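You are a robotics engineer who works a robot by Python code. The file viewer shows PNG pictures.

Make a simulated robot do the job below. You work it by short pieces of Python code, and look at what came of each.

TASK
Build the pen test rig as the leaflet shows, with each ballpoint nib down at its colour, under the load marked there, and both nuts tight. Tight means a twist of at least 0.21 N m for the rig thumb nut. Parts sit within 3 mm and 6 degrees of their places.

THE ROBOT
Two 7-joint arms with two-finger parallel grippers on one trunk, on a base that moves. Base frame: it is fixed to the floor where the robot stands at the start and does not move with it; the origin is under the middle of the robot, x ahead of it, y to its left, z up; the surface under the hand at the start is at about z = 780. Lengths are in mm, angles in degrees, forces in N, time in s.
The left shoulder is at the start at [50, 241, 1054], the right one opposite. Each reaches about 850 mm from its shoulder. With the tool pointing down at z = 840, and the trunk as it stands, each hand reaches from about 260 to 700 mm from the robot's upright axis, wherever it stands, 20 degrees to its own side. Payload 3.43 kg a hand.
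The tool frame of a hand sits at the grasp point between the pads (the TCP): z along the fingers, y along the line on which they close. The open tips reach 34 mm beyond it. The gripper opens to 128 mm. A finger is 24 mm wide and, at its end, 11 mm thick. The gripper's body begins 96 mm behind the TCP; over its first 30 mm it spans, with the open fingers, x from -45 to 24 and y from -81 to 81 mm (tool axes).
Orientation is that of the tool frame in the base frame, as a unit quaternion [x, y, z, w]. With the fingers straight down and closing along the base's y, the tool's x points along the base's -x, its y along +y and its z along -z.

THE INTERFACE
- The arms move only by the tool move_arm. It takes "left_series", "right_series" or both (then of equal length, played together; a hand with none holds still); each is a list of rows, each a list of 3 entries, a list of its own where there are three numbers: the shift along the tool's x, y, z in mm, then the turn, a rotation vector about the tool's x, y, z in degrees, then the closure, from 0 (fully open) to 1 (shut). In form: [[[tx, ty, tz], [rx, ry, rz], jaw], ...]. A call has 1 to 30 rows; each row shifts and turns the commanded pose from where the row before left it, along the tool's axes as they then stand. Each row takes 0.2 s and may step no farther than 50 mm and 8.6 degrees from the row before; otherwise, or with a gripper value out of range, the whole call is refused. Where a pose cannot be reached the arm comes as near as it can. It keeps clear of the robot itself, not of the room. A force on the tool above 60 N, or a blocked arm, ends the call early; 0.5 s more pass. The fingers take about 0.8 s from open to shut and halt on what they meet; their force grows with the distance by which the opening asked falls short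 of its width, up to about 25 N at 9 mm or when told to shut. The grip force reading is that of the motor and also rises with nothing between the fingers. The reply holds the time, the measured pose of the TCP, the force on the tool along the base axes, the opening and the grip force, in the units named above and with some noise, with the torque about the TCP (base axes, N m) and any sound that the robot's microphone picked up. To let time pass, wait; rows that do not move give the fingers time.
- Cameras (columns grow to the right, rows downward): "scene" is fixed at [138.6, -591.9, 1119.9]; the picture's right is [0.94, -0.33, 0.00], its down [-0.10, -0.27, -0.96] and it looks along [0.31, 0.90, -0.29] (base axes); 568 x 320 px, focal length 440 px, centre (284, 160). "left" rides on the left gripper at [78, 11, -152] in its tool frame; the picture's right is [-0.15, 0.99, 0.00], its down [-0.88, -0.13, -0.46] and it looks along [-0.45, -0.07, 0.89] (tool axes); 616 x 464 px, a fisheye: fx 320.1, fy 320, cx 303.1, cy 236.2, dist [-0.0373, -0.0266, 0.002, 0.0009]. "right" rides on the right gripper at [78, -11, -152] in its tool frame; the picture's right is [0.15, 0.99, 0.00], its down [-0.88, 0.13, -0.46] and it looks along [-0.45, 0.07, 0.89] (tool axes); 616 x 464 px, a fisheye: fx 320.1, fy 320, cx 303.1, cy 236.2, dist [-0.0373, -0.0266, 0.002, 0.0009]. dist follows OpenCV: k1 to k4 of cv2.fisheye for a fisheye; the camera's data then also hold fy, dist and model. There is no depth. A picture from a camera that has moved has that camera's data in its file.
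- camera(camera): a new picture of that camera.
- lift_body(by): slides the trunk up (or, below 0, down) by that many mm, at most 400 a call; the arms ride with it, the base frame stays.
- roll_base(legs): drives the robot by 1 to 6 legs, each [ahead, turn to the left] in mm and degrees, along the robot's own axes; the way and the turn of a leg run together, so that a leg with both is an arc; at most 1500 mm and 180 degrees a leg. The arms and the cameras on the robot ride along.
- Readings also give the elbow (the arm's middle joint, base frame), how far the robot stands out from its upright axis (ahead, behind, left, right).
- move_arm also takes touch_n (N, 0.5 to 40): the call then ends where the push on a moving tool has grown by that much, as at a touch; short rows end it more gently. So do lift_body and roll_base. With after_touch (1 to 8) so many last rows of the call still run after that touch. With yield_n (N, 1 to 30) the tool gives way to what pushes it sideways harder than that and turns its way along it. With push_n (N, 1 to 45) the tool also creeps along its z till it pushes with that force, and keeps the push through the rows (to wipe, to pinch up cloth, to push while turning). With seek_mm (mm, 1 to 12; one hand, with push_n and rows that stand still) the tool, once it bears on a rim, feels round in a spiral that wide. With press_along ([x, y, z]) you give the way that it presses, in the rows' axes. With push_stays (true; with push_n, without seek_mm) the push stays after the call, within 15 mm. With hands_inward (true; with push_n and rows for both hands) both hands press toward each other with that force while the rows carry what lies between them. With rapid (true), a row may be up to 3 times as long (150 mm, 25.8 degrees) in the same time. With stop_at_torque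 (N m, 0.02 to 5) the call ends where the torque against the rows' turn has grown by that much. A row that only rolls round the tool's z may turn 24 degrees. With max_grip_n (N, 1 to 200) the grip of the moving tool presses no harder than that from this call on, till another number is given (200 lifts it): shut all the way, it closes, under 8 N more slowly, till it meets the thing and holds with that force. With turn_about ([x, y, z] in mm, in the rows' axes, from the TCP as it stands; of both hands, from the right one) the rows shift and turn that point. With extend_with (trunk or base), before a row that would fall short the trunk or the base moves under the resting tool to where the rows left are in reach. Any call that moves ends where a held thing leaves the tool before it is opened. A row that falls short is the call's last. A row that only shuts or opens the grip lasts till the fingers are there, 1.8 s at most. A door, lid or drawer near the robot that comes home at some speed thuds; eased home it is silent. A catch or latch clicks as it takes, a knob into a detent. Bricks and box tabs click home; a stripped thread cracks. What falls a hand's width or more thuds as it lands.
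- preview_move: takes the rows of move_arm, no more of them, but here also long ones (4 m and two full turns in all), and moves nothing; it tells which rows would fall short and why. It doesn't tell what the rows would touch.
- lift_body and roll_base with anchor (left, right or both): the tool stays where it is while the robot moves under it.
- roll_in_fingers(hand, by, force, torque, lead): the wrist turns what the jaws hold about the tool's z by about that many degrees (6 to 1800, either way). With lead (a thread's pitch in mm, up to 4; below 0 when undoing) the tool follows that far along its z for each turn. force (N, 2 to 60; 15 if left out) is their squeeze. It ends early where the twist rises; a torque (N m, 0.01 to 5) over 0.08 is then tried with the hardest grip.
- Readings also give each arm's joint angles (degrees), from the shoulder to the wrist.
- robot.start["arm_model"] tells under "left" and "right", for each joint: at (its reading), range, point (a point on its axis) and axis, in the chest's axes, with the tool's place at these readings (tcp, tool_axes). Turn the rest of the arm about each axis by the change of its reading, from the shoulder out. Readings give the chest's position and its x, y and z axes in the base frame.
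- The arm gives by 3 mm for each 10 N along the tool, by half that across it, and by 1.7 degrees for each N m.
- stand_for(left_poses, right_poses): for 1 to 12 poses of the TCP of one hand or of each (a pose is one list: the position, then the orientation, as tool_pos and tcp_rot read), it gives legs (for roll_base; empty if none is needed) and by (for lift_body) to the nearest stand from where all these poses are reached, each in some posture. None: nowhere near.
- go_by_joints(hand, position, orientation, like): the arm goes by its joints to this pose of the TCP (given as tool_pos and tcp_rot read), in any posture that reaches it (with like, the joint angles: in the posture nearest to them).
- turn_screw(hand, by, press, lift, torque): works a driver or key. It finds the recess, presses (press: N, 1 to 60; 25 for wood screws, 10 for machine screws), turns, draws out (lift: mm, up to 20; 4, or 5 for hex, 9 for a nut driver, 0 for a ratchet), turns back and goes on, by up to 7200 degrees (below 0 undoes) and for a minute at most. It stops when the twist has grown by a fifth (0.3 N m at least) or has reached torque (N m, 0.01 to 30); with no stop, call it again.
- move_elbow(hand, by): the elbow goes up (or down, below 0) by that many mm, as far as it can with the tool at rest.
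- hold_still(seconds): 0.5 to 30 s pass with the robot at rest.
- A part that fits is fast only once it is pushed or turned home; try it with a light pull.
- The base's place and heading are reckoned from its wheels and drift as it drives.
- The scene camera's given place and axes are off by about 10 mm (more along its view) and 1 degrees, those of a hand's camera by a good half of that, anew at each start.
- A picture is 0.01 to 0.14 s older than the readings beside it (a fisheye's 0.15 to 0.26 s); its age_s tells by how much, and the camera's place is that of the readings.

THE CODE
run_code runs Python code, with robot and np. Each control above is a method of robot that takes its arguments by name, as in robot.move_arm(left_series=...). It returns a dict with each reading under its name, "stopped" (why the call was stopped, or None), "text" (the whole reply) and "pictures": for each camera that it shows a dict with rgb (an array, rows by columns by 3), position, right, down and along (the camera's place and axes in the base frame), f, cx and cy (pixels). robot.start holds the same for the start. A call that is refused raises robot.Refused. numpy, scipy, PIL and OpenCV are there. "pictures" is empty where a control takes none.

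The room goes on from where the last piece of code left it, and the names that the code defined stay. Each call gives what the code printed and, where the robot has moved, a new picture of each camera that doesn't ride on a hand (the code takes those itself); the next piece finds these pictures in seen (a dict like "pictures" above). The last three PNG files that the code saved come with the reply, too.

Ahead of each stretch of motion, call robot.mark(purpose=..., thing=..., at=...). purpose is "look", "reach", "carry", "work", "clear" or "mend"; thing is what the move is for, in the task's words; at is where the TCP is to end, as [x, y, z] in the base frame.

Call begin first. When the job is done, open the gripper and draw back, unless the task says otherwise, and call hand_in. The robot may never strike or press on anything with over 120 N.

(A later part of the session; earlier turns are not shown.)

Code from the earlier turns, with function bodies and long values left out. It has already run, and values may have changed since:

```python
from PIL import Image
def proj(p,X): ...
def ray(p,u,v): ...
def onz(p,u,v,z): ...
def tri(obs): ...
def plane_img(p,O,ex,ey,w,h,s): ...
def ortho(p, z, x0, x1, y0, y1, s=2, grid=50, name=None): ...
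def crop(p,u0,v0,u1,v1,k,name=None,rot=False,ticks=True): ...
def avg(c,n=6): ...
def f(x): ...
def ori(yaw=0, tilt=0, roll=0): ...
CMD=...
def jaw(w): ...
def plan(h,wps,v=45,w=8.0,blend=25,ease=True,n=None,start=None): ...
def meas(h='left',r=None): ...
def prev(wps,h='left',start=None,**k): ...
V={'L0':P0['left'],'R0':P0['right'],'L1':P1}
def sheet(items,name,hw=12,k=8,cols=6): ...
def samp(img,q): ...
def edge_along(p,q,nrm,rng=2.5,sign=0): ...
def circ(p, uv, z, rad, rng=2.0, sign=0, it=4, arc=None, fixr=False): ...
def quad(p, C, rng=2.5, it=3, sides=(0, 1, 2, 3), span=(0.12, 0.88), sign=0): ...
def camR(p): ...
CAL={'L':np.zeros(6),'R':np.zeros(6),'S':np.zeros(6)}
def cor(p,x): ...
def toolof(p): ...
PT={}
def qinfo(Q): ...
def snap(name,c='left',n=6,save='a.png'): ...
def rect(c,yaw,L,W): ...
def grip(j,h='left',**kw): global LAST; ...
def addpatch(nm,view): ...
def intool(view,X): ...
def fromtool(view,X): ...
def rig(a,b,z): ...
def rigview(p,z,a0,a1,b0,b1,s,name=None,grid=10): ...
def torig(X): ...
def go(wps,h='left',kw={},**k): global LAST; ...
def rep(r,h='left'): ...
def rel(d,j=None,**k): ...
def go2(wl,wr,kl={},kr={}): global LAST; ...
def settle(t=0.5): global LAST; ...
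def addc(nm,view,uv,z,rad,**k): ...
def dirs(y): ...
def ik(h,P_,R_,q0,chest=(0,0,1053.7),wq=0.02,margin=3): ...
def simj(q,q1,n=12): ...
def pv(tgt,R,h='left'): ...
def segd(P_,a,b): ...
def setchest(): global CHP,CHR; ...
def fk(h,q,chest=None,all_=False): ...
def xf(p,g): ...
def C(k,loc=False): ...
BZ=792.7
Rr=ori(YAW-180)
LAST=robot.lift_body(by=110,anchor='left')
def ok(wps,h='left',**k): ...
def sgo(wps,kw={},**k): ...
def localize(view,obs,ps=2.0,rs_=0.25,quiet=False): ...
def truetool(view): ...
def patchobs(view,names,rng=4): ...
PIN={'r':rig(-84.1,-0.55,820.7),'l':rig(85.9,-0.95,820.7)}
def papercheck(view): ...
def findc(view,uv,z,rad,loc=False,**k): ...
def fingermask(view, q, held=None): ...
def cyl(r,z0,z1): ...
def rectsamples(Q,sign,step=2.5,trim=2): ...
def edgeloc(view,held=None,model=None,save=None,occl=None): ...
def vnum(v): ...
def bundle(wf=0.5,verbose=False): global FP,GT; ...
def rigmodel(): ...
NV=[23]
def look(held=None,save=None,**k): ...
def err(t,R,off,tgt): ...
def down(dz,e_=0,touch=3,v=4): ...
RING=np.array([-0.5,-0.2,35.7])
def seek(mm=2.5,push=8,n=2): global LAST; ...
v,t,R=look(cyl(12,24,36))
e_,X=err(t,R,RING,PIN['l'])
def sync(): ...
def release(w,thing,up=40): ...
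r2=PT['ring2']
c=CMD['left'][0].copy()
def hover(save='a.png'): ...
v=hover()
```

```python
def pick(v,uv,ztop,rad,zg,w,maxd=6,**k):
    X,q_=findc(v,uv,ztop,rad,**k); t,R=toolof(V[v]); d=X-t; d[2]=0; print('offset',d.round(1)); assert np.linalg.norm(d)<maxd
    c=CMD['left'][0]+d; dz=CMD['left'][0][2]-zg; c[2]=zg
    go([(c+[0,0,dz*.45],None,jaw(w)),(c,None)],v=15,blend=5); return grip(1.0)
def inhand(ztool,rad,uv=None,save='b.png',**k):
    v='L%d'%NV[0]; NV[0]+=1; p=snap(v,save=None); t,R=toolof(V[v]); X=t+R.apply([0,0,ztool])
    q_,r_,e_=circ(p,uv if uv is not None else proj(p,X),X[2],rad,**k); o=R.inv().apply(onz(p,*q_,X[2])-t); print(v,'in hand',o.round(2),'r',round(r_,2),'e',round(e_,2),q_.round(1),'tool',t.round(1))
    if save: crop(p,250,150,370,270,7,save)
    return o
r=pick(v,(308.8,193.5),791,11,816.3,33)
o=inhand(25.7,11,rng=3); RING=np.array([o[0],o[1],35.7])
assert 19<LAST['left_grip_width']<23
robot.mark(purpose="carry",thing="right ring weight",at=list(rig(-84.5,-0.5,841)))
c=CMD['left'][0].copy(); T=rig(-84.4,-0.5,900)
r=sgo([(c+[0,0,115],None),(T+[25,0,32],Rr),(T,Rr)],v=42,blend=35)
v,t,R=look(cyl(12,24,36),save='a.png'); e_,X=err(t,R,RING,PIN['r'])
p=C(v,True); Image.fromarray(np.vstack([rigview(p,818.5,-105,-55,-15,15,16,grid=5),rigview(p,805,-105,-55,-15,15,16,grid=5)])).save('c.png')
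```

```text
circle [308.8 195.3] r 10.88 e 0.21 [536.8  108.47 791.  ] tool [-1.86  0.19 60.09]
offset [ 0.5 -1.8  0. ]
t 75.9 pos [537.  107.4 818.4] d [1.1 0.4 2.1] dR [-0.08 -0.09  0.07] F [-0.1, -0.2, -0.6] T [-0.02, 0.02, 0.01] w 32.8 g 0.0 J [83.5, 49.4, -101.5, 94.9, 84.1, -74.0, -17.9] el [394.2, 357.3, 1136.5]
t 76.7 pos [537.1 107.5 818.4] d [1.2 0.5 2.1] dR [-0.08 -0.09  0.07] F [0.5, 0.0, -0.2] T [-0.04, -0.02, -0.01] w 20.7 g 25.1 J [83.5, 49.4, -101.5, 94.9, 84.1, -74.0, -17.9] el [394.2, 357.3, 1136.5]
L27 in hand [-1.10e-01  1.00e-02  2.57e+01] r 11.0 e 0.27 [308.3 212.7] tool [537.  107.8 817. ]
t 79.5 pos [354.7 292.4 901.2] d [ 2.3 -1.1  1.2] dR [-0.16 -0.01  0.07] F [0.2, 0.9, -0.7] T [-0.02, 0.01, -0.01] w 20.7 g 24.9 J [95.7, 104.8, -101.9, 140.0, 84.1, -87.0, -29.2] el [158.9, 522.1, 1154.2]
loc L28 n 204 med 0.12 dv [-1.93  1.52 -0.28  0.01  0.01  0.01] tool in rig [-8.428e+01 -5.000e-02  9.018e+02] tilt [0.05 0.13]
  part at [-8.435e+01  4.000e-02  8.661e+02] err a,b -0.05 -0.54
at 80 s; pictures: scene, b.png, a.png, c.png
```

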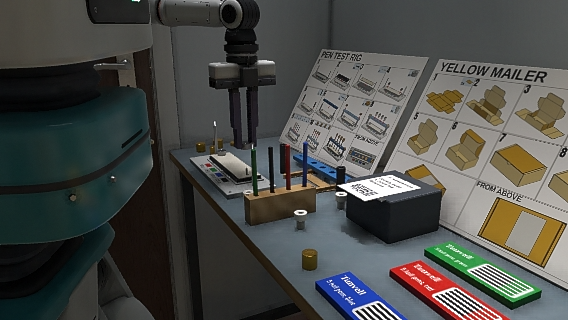

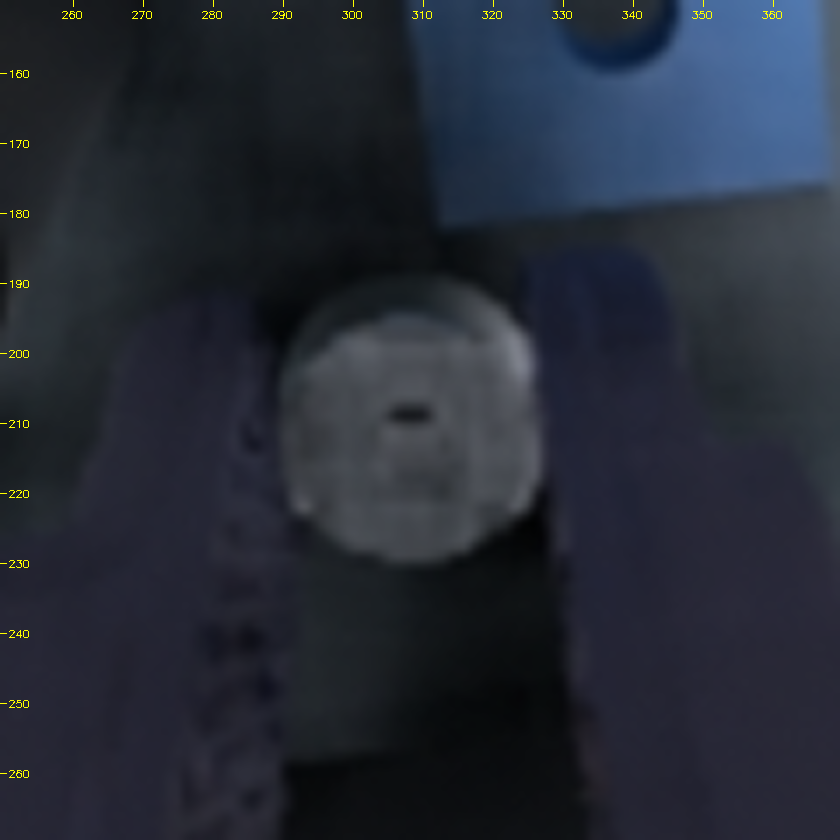

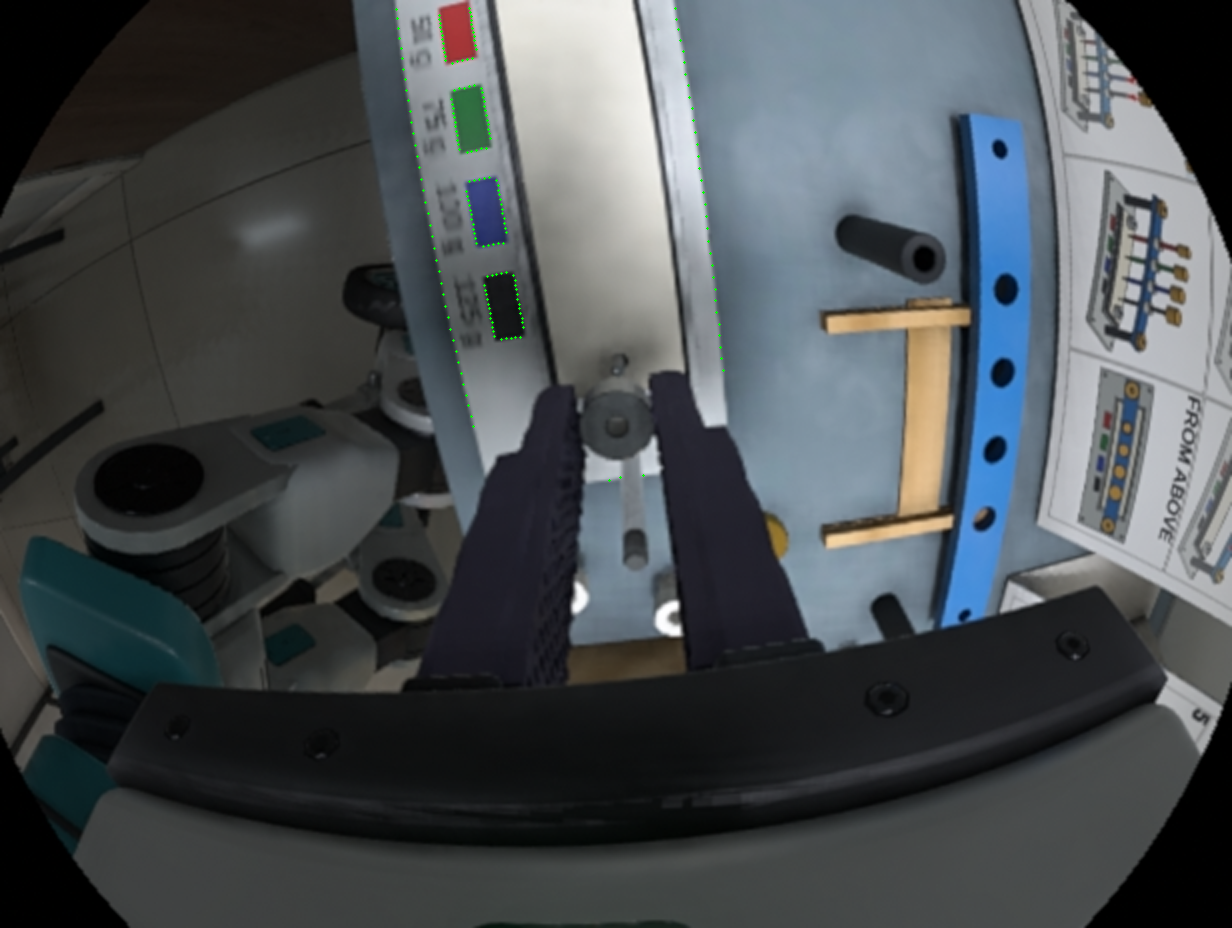

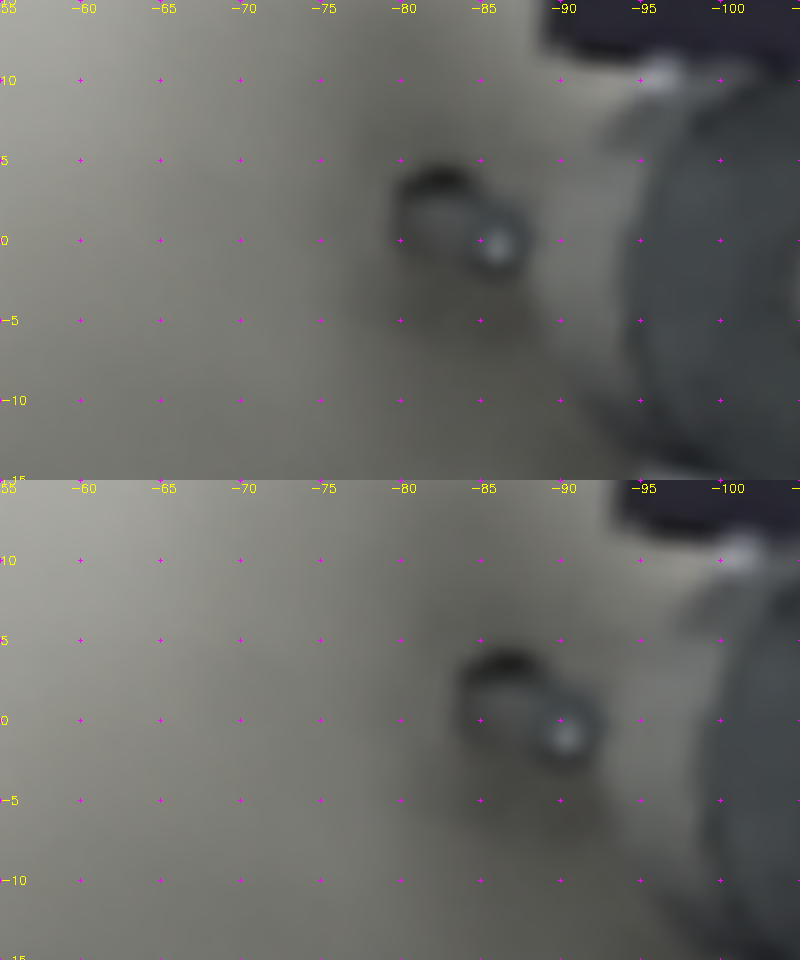

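```python
PZ=804.7; PIN['r']=rig(-86.2,0.3,818.5); RING=np.array([-0.4,0,36.4])
def insert(t,R,off,tgt,zhov,zend,held,tol=0.9,touch=4,v=4,over=3,**k):
    e_,X=err(t,R,off,tgt)
    if X[2]-zhov>1 or np.linalg.norm(e_)>tol:
        dz=max(X[2]-zhov,0); c=CMD['left'][0]+e_
        go([(c-[0,0,dz*.5],None),(c-[0,0,dz],None)],v=14,blend=5) if dz>10 else rel(e_-[0,0,dz],n=3,ease=False)
        vv,t,R=look(held,**k); e_,X=err(t,R,off,tgt)
    if np.linalg.norm(e_)>2.0: print('too far off'); return t,R,X
    down(X[2]-zend+over,e_*.75,touch=touch,v=v)
    vv,t,R=look(held,save='a.png',**k); e_,X=err(t,R,off,tgt); crop(V[vv],250,150,370,270,7,'b.png'); return t,R,X
t,R,X=insert(t,R,RING,PIN['r'],822,805.3,cyl(12,24,36))
```

```text
part at [-8.464e+01  3.000e-02  8.654e+02] err a,b -1.56 0.27
t 81.5 pos [353.9 291.9 855.7] d [ 1.  -0.1 -0.9] dR [-0.15 -0.17  0.07] F [1.3, 0.9, -0.2] T [0.02, -0.04, 0.02] w 20.7 g 24.9 J [89.9, 102.7, -108.0, 138.4, 76.2, -78.0, -27.6] el [172.3, 518.8, 1158.1]
loc L29 n 184 med 0.1 dv [-3.31  0.83  0.37  0.03  0.05 -0.04] tool in rig [-84.9   -0.91 856.38] tilt [-0.02  0.19]
  part at [-8.5310e+01 -7.8000e-01  8.1998e+02] err a,b -0.89 1.08
t 83.6 pos [353.4 291.5 841.7] d [-0.4  0.1  0. ] dR [-0.08 -0.09  0.07] F [-0.2, 0.0, 1.5] T [0.04, -0.04, -0.01] w 20.7 g 25.2 J [88.1, 101.5, -109.4, 137.4, 74.1, -75.4, -26.8] el [175.5, 520.7, 1158.2]
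  | stopped in row 5 (left hand): the force on the tool changed by as much as was asked; the commanded pose now lies on the row's line, as far along as the tool got
loc L30 n 177 med 0.1 dv [-2.32  0.3  -0.74  0.1   0.06 -0.09] tool in rig [-8.5750e+01 -1.7000e-01  8.4344e+02] tilt [0.06 0.19]
  part at [-8.6110e+01 -5.0000e-02  8.0704e+02] err a,b -0.09 0.35
at 84 s; pictures: scene, a.png, b.png
```

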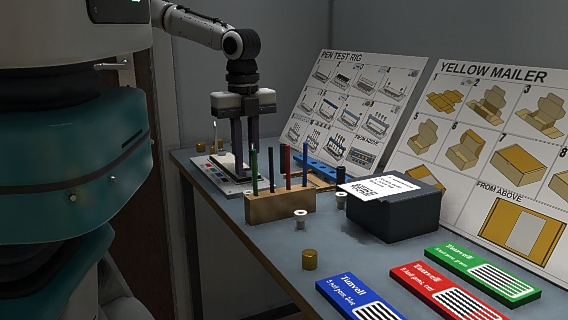

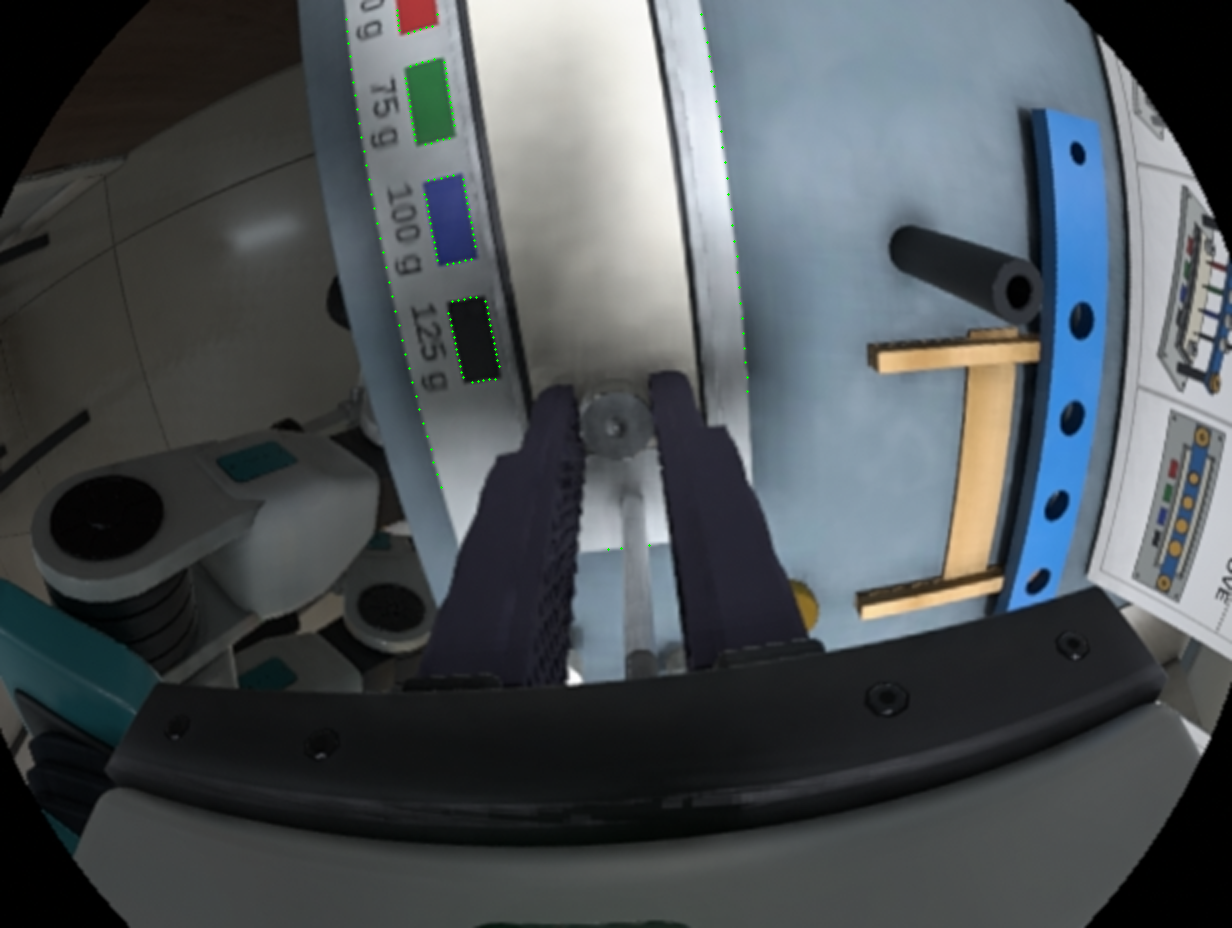

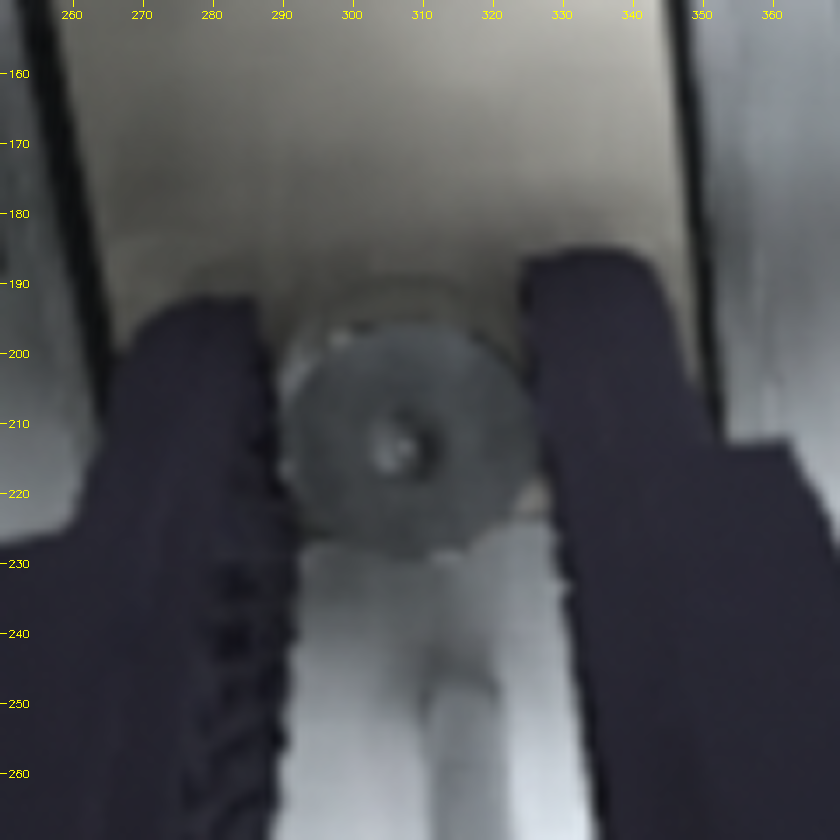

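```python
release(36,"right ring weight")
s1=PT['sp1']; c=CMD['left'][0].copy()
robot.mark(purpose="reach",thing="first spacer",at=[s1[0],s1[1],850])
r=sgo([(c+[0,0,62],Rr),([s1[0]-1,s1[1],915],Rr,jaw(40)),([s1[0]-1,s1[1],892],Rr)],v=36,blend=30)
v=hover()
```

```text
t 84.8 pos [353.3 291.5 841.7] d [-0.5  0.1  0. ] dR [-0.08 -0.09  0.07] F [-0.4, -0.1, 0.6] T [0.0, 0.02, 0.01] w 35.8 g 0.1 J [88.1, 101.5, -109.4, 137.4, 74.1, -75.4, -26.8] el [175.5, 520.7, 1158.2]
t 86.7 pos [451.9 342.3 893.3] d [-2.8 -2.   1.3] dR [-0.08 -0.09  0.07] F [-0.1, 0.5, 0.1] T [0.02, 0.0, 0.0] w 38.9 g 0.0 J [90.3, 95.8, -97.2, 116.1, 86.9, -83.8, -44.3] el [207.4, 512.9, 1161.6]
L31 [453.  344.2 891.9]
at 87 s; pictures: scene, a.png
```

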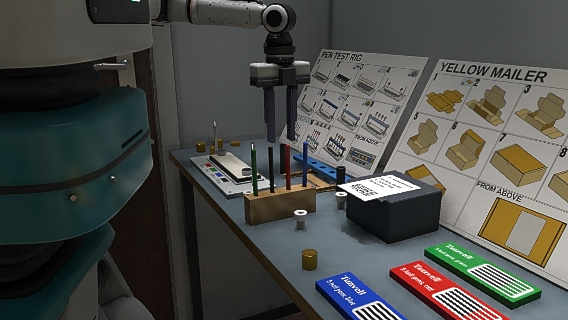

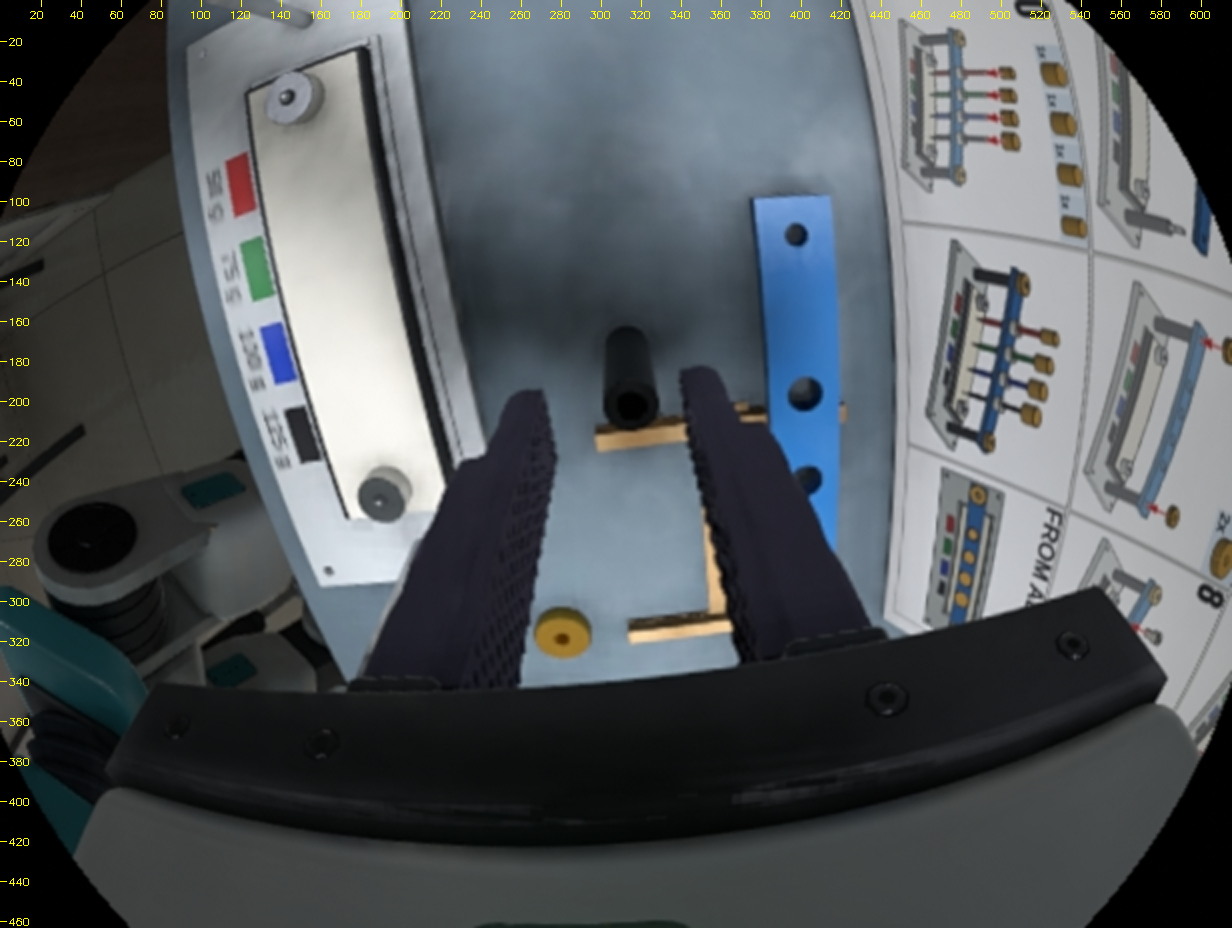

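```python
findc(v,(315.5,201.5),850.3,8.2,sign=1)
r=pick(v,(315.5,201.5),850.3,8.2,850,30,maxd=8,sign=1)
o=inhand(0,8.2,rng=3,sign=1)
```

```text
circle [315.1 202.2] r 8.83 e 0.3 [457.47 344.45 850.3 ] tool [-0.32  4.31 41.57]
circle [315.1 202.2] r 8.83 e 0.3 [457.47 344.45 850.3 ] tool [-0.32  4.31 41.57]
offset [4.4 0.3 0. ]
t 88.6 pos [457.2 344.2 850.9] d [-1.9 -0.4  0.9] dR [-0.09  0.08  0.07] F [-0.3, 0.1, 0.3] T [0.04, -0.02, 0.0] w 29.9 g 0.1 J [85.8, 93.6, -100.7, 113.5, 84.2, -76.3, -44.1] el [220.7, 509.9, 1164.0]
t 89.4 pos [457.  344.3 850.9] d [-2.1 -0.3  0.9] dR [-0.09  0.08  0.16] F [0.7, -0.2, -0.5] T [-0.01, 0.01, 0.02] w 16.6 g 25.3 J [85.8, 93.6, -100.7, 113.5, 84.2, -76.3, -44.1] el [220.7, 509.9, 1164.0]
L32 in hand [0.47 0.05 0.  ] r 8.77 e 0.24 [308.4 231.5] tool [458.4 346.1 851.8]
at 89 s; pictures: scene, b.png
```

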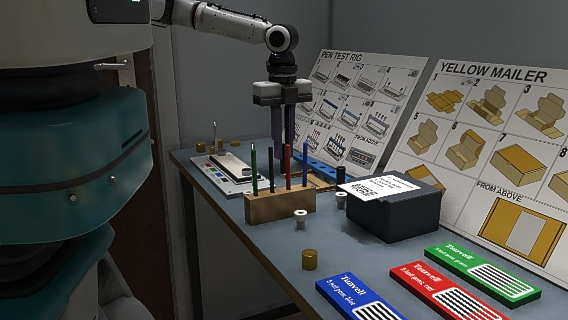

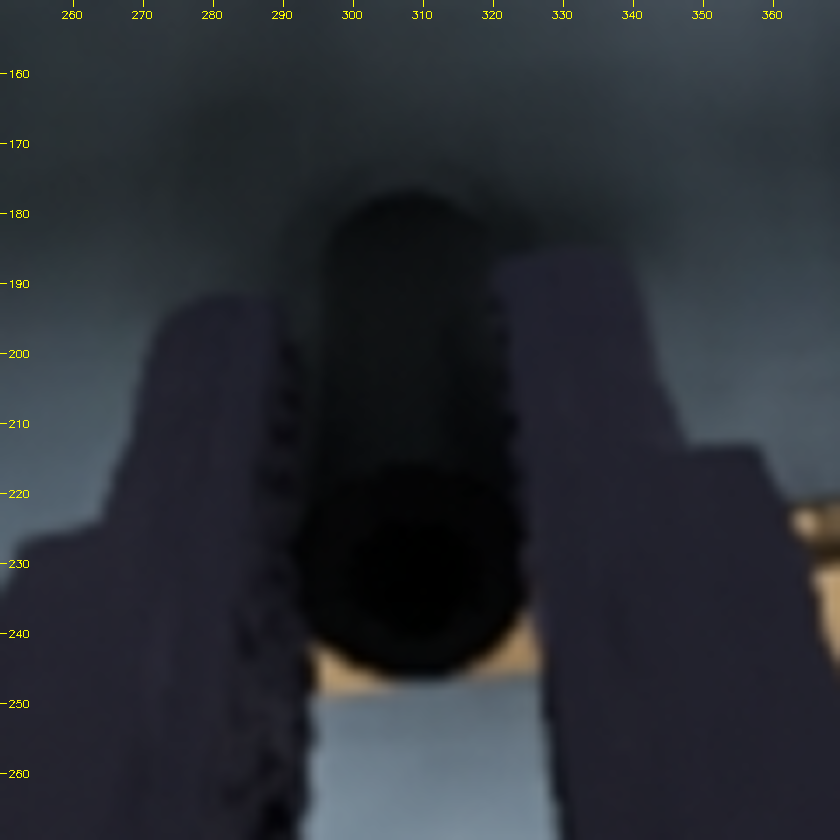

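```python
STUD={'l':rig(125.05,0,886.3),'r':rig(-125.05,0.2,886.3)}
def bottomfit(v,zt,rad,sign=1,rng=3):
    p=cor(V[v],CAL['L']); t,R=toolof(V[v]); X=t+R.apply([0,0,zt]); a0=np.degrees(np.arctan2(*R.apply([1,0,0])[[1,0]]))
    q_,r_,e_=circ(p,proj(p,X),X[2],rad,sign=sign,arc=(a0-75,a0+76),fixr=True,rng=rng); o=R.inv().apply(onz(p,*q_,X[2])-t); print('bottom in hand',o.round(2),'e',round(e_,2)); return o
robot.mark(purpose="carry",thing="first spacer",at=list(rig(125,0,864)))
c=CMD['left'][0].copy(); T=STUD['l']*[1,1,0]+[0,0,963]
r=sgo([(c+[0,0,70],None),(T+[45,-45,25],Rr),(T+[0,0,25],Rr),(T,Rr)],v=40,blend=30)
HS=cyl(10,0,72)
v,t,R=look(HS,save='a.png'); SP=bottomfit(v,71,8.9); bottomfit('L32',71,8.9); e_,X=err(t,R,SP,STUD['l']); crop(V[v],250,120,370,260,7,'b.png');
```

```text
t 91.9 pos [326.  500.5 963.7] d [-0.6 -0.9  0.7] dR [-0.09  0.08 -0.  ] F [-0.2, 0.5, -0.2] T [0.02, 0.02, 0.0] w 16.6 g 25.2 J [89.7, 129.4, -82.9, 116.9, 93.3, -96.0, -77.0] el [27.1, 511.8, 1170.4]
loc L33 n 57 med 0.13 dv [-1.27  1.92  0.32 -0.03 -0.   -0.09] tool in rig [123.92  -2.77 964.33] tilt [0.   0.03]
bottom in hand [-0.66 -0.   71.  ] e 0.38
bottom in hand [-0.77 -0.18 71.  ] e 0.16
  part at [123.26  -2.73 893.33] err a,b 1.79 2.73
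at 92 s; pictures: scene, a.png, b.png
```

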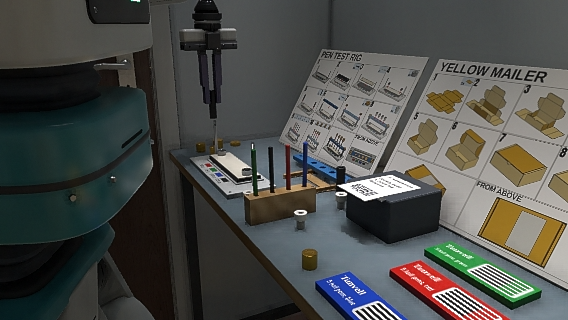

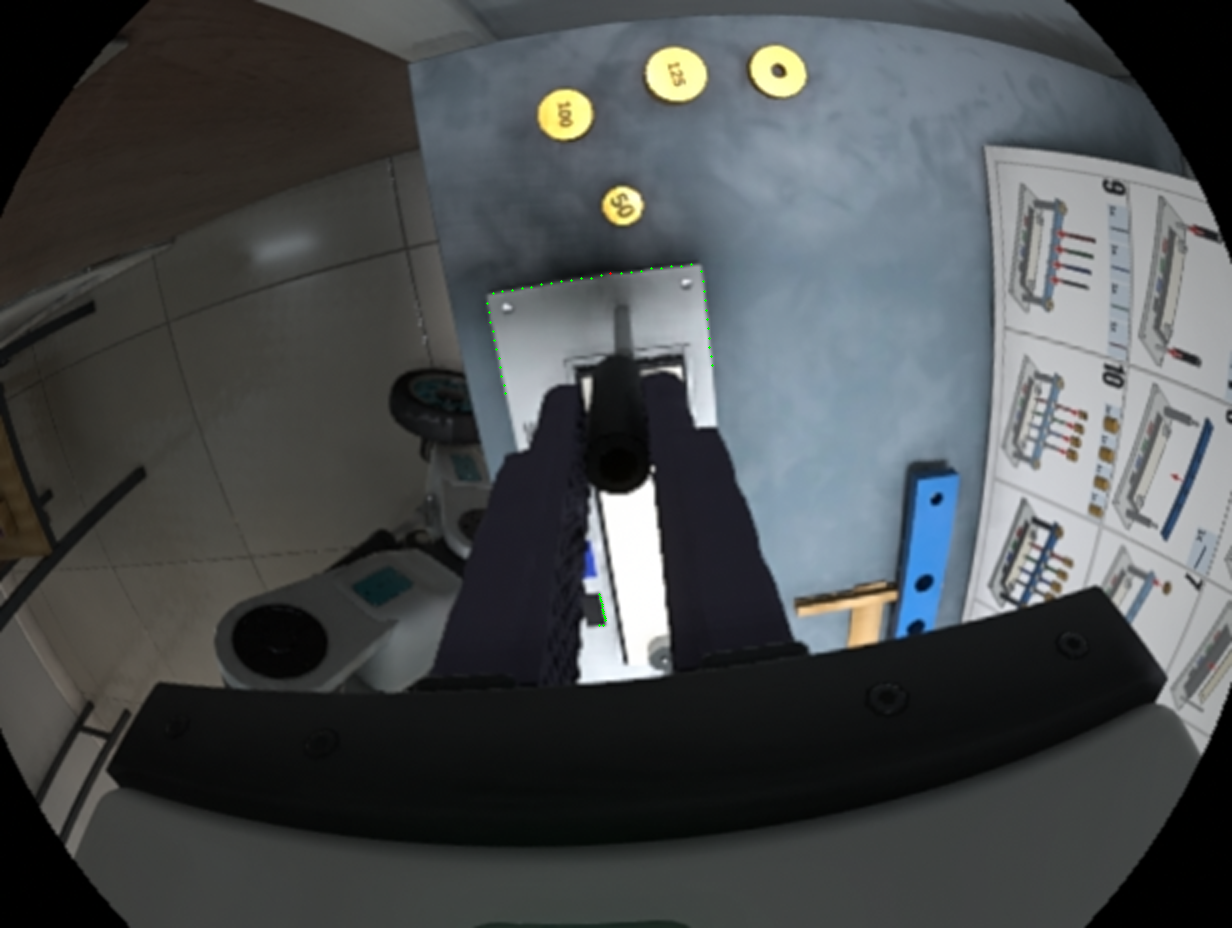

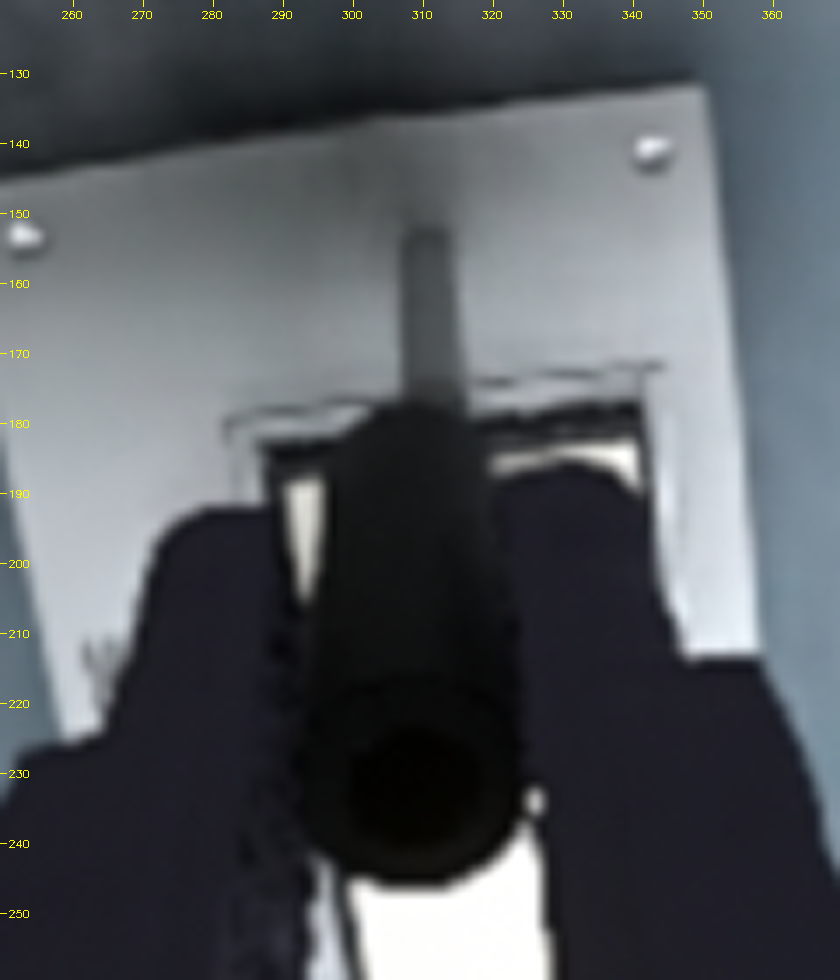

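```python
SP=np.array([-0.45,-0.1,71])
t,R,X=insert(t,R,SP,STUD['l'],889,BZ,HS,touch=5,v=5)
```

```text
part at [123.47  -2.83 893.33] err a,b 1.58 2.83
t 93.3 pos [329.  503.1 960.8] d [-0.2 -0.2  2.1] dR [-0.09  0.08  0.16] F [-0.3, 0.6, -0.5] T [-0.02, 0.02, -0.01] w 16.6 g 25.2 J [89.6, 128.9, -83.6, 116.2, 92.9, -95.3, -77.3] el [29.6, 510.2, 1167.9]
loc L34 n 42 med 0.12 dv [-3.37  1.13  0.45 -0.03 -0.07 -0.01] tool in rig [1.2583e+02 6.6000e-01 9.6076e+02] tilt [0.05 0.12]
  part at [1.2544e+02 7.1000e-01 8.8976e+02] err a,b -0.39 -0.71
t 98.8 pos [329.5 501.8 862.5] d [ 0.8 -1.1  0. ] dR [ 0.09 -0.08  0.24] F [-0.3, -1.3, 1.2] T [-0.02, 0.0, 0.01] w 16.6 g 25.2 J [88.6, 127.9, -101.6, 115.4, 85.2, -78.1, -76.8] el [36.8, 510.7, 1164.4]
  | stopped in row 21 (left hand): the force on the tool changed by as much as was asked; the commanded pose now lies on the row's line, as far along as the tool got
loc L35 n 36 med 0.11 dv [-2.79  1.75 -0.72 -0.02 -0.05 -0.03] tool in rig [1.2553e+02 4.1000e-01 8.6415e+02] tilt [ 0.18 -0.02]
  part at [1.2530e+02 2.9000e-01 7.9315e+02] err a,b -0.25 -0.29
at 99 s; pictures: scene, a.png, b.png
```

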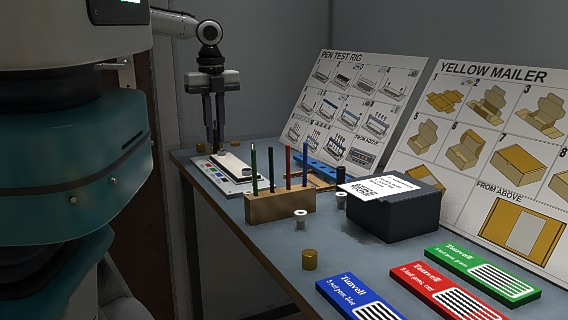

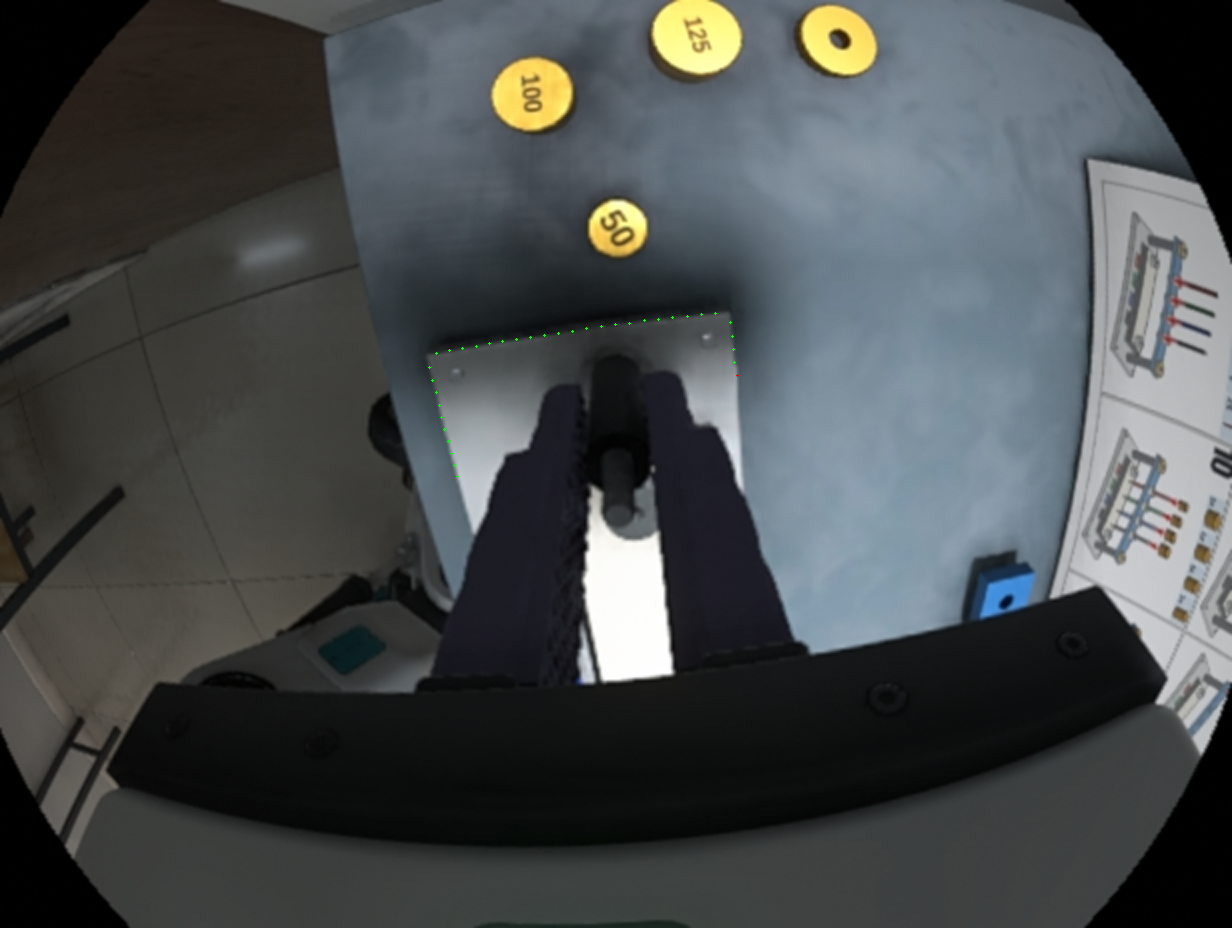

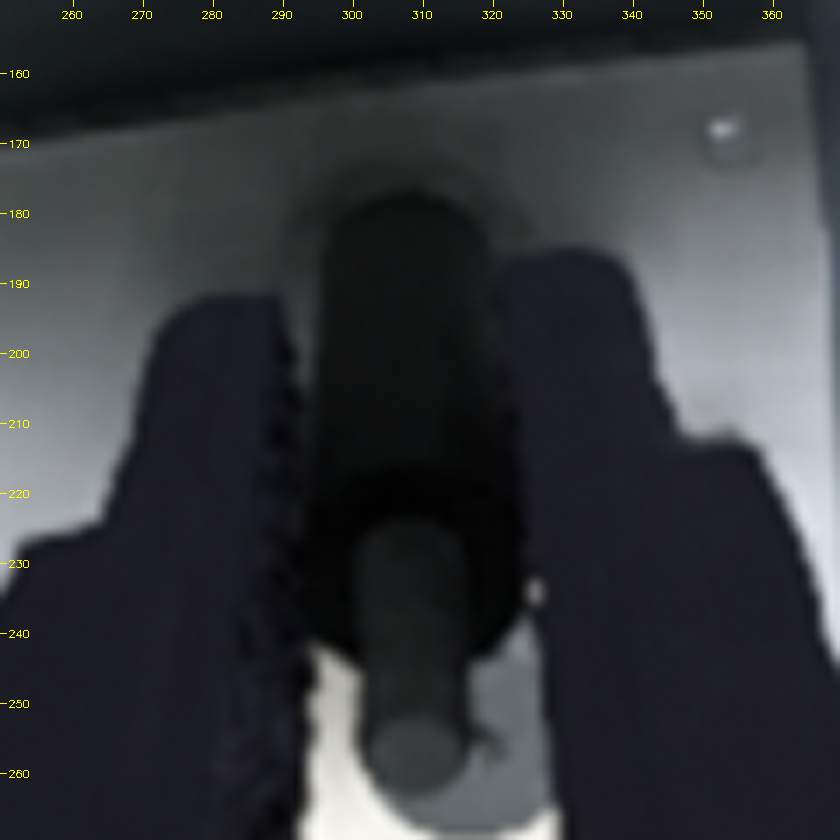

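```python
release(34,"first spacer",70)
s2=PT['sp2']; c=CMD['left'][0].copy()
robot.mark(purpose="reach",thing="second spacer",at=[s2[0],s2[1],850])
r=sgo([(c+[0,0,85],Rr),([s2[0],s2[1]+10,940],Rr,jaw(40)),([s2[0],s2[1],892],Rr)],v=45,blend=25)
v=hover()
```

```text
t 99.8 pos [329.6 501.8 862.5] d [ 0.9 -1.1  0. ] dR [0.   0.   0.24] F [0.0, -0.3, 0.2] T [0.01, 0.0, 0.01] w 33.7 g 0.1 J [88.6, 127.9, -101.6, 115.4, 85.2, -78.1, -76.7] el [36.8, 510.7, 1164.4]
t 103.1 pos [506.9 143.9 893.6] d [1.3 0.2 1.6] dR [0.   0.   0.32] F [0.5, -1.0, 0.7] T [0.01, -0.01, 0.02] w 39.4 g 0.0 J [80.5, 60.3, -84.7, 107.8, 84.6, -88.6, -17.2] el [359.9, 408.4, 1140.1]
L36 [506.3 145.6 892.8]
at 104 s; pictures: scene, a.png
```

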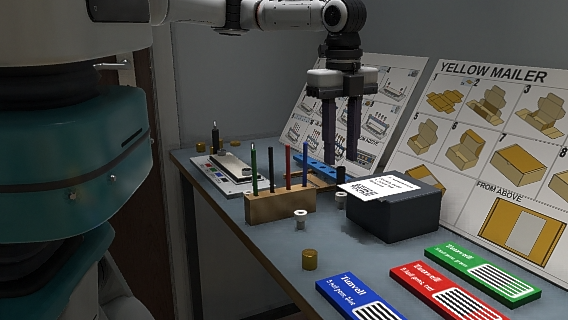

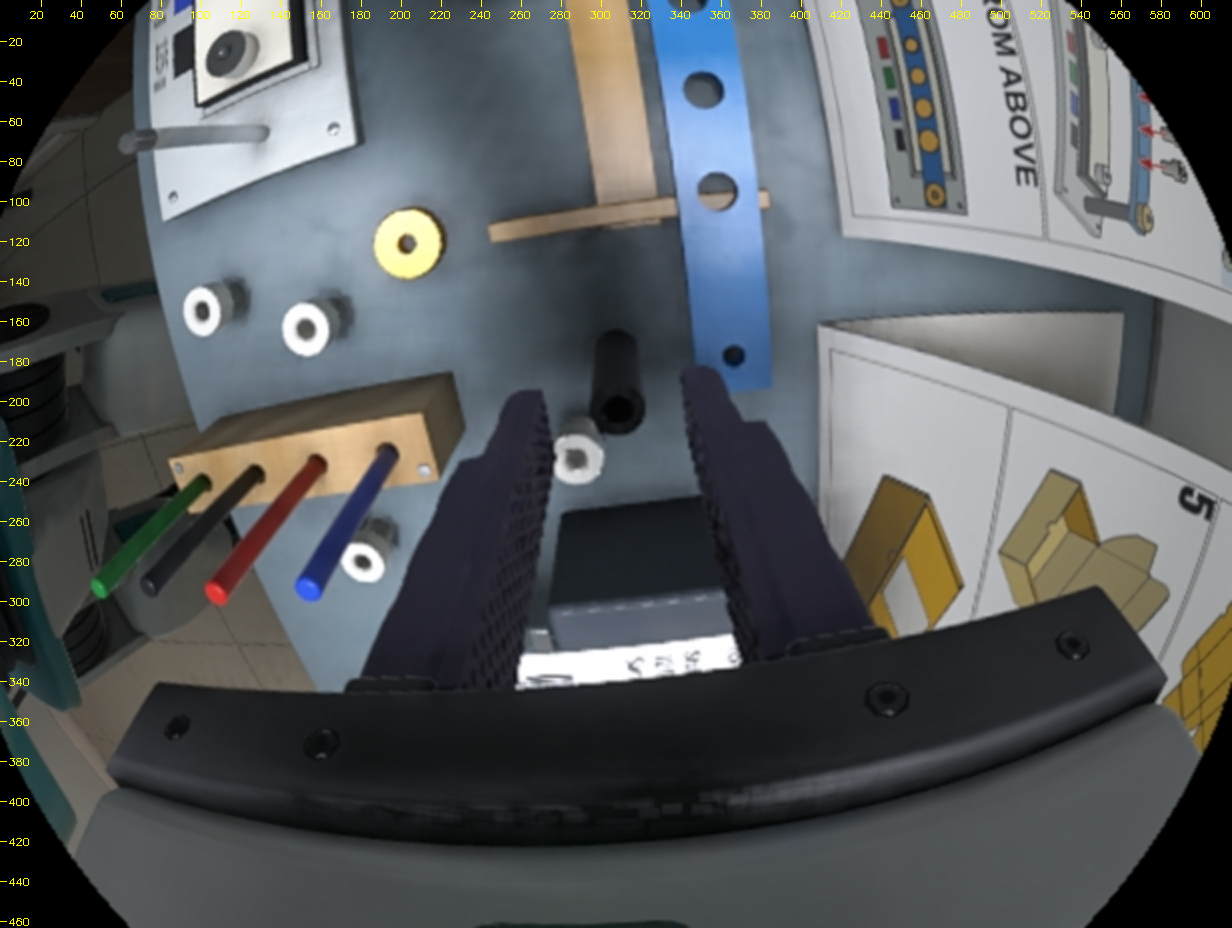

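```python
r=pick(v,(308.8,204),849.8,8.8,850,30,maxd=8,sign=1)
o=inhand(1,8.8,rng=3,sign=1,save=None); zt=toolof(V['L%d'%(NV[0]-1)])[0][2]-780.7; b0=bottomfit('L%d'%(NV[0]-1),zt,8.8)
assert 15<LAST['left_grip_width']<19
robot.mark(purpose="carry",thing="second spacer",at=list(rig(-125,0,864)))
c=CMD['left'][0].copy(); T=STUD['r']*[1,1,0]+[1.5,0,963]
r=sgo([(c+[0,0,75],None),(T+[45,-25,22],Rr),(T+[0,0,22],Rr),(T,Rr)],v=40,blend=30)
v,t,R=look(HS,save='c.png'); b1=bottomfit(v,zt,8.8); SP=(b0+b1)/2+[.15,0,0]
t,R,X=insert(t,R,SP,STUD['r'],889,BZ,HS,touch=5,v=5)
```

```text
circle [308.2 204.3] r 8.91 e 0.22 [506.38 143.88 849.8 ] tool [-1.65 -0.25 43.01]
offset [ 0.  -1.7  0. ]
t 104.9 pos [505.6 142.  852. ] d [-0.  0.  2.] dR [-0.16 -0.01  0.32] F [-0.4, -0.1, -0.2] T [-0.01, -0.02, 0.01] w 29.7 g 0.0 J [75.8, 59.1, -86.5, 106.2, 80.6, -83.6, -17.2] el [360.7, 405.2, 1123.0]
t 105.9 pos [505.5 142.1 852. ] d [-0.1  0.1  2. ] dR [-0.16 -0.01  0.32] F [0.8, -0.5, -0.8] T [0.0, -0.01, 0.03] w 16.9 g 24.9 J [75.7, 59.1, -86.5, 106.2, 80.6, -83.6, -17.2] el [364.7, 405.3, 1124.5]
L37 in hand [ 0.49 -0.22  1.  ] r 8.71 e 0.27 [307.8 230.7] tool [506.  143.5 849.8]
bottom in hand [ 1.   -0.23 69.13] e 0.15
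t 108.2 pos [358.2 253.2 963.1] d [-1.5 -0.1  0.1] dR [-0.16 -0.01  0.32] F [-0.7, 0.3, 0.1] T [0.0, 0.0, -0.01] w 16.9 g 25.2 J [87.2, 95.4, -77.5, 140.6, 97.8, -95.9, -18.9] el [209.5, 510.3, 1165.4]
loc L38 n 199 med 0.11 dv [-1.49  1.38 -0.53 -0.05  0.01 -0.13] tool in rig [-1.2415e+02 -1.4000e-01  9.6411e+02] tilt [-0.06  0.1 ]
bottom in hand [ 1.02 -0.2  69.13] e 0.22
  part at [-1.2306e+02 -2.4000e-01  8.9498e+02] err a,b -1.99 0.44
t 109.5 pos [360.8 250.2 958.7] d [ 0.4 -1.1  1.7] dR [-0.16 -0.01  0.24] F [0.4, 0.1, -0.4] T [-0.01, 0.02, 0.0] w 16.9 g 25.1 J [86.6, 95.1, -78.0, 140.6, 96.9, -95.1, -18.7] el [210.2, 512.4, 1167.0]
loc L39 n 190 med 0.12 dv [-1.2   0.4  -1.13 -0.01 -0.01 -0.04] tool in rig [-1.2585e+02  8.9000e-01  9.5920e+02] tilt [-0.04 -0.03]
  part at [-1.2473e+02  6.3000e-01  8.9007e+02] err a,b -0.32 -0.43
t 114.8 pos [358.8 251.7 862.9] d [-1.3  0.6  0. ] dR [-0.17  0.15  0.32] F [-2.9, 2.3, 0.5] T [0.01, 0.0, 0.0] w 16.9 g 24.9 J [73.0, 93.7, -89.0, 139.5, 78.6, -78.8, -17.7] el [217.4, 509.2, 1162.5]
  | stopped in row 21 (left hand): the force on the tool changed by as much as was asked; the commanded pose now lies on the row's line, as far along as the tool got
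loc L40 n 150 med 0.11 dv [-1.48  2.11 -0.76  0.   -0.02 -0.01] tool in rig [-1.2600e+02  4.5000e-01  8.6381e+02] tilt [-0.01  0.  ]
  part at [-1.2485e+02  2.3000e-01  7.9468e+02] err a,b -0.2 -0.03
at 115 s; pictures: scene, c.png, a.png, b.png
```

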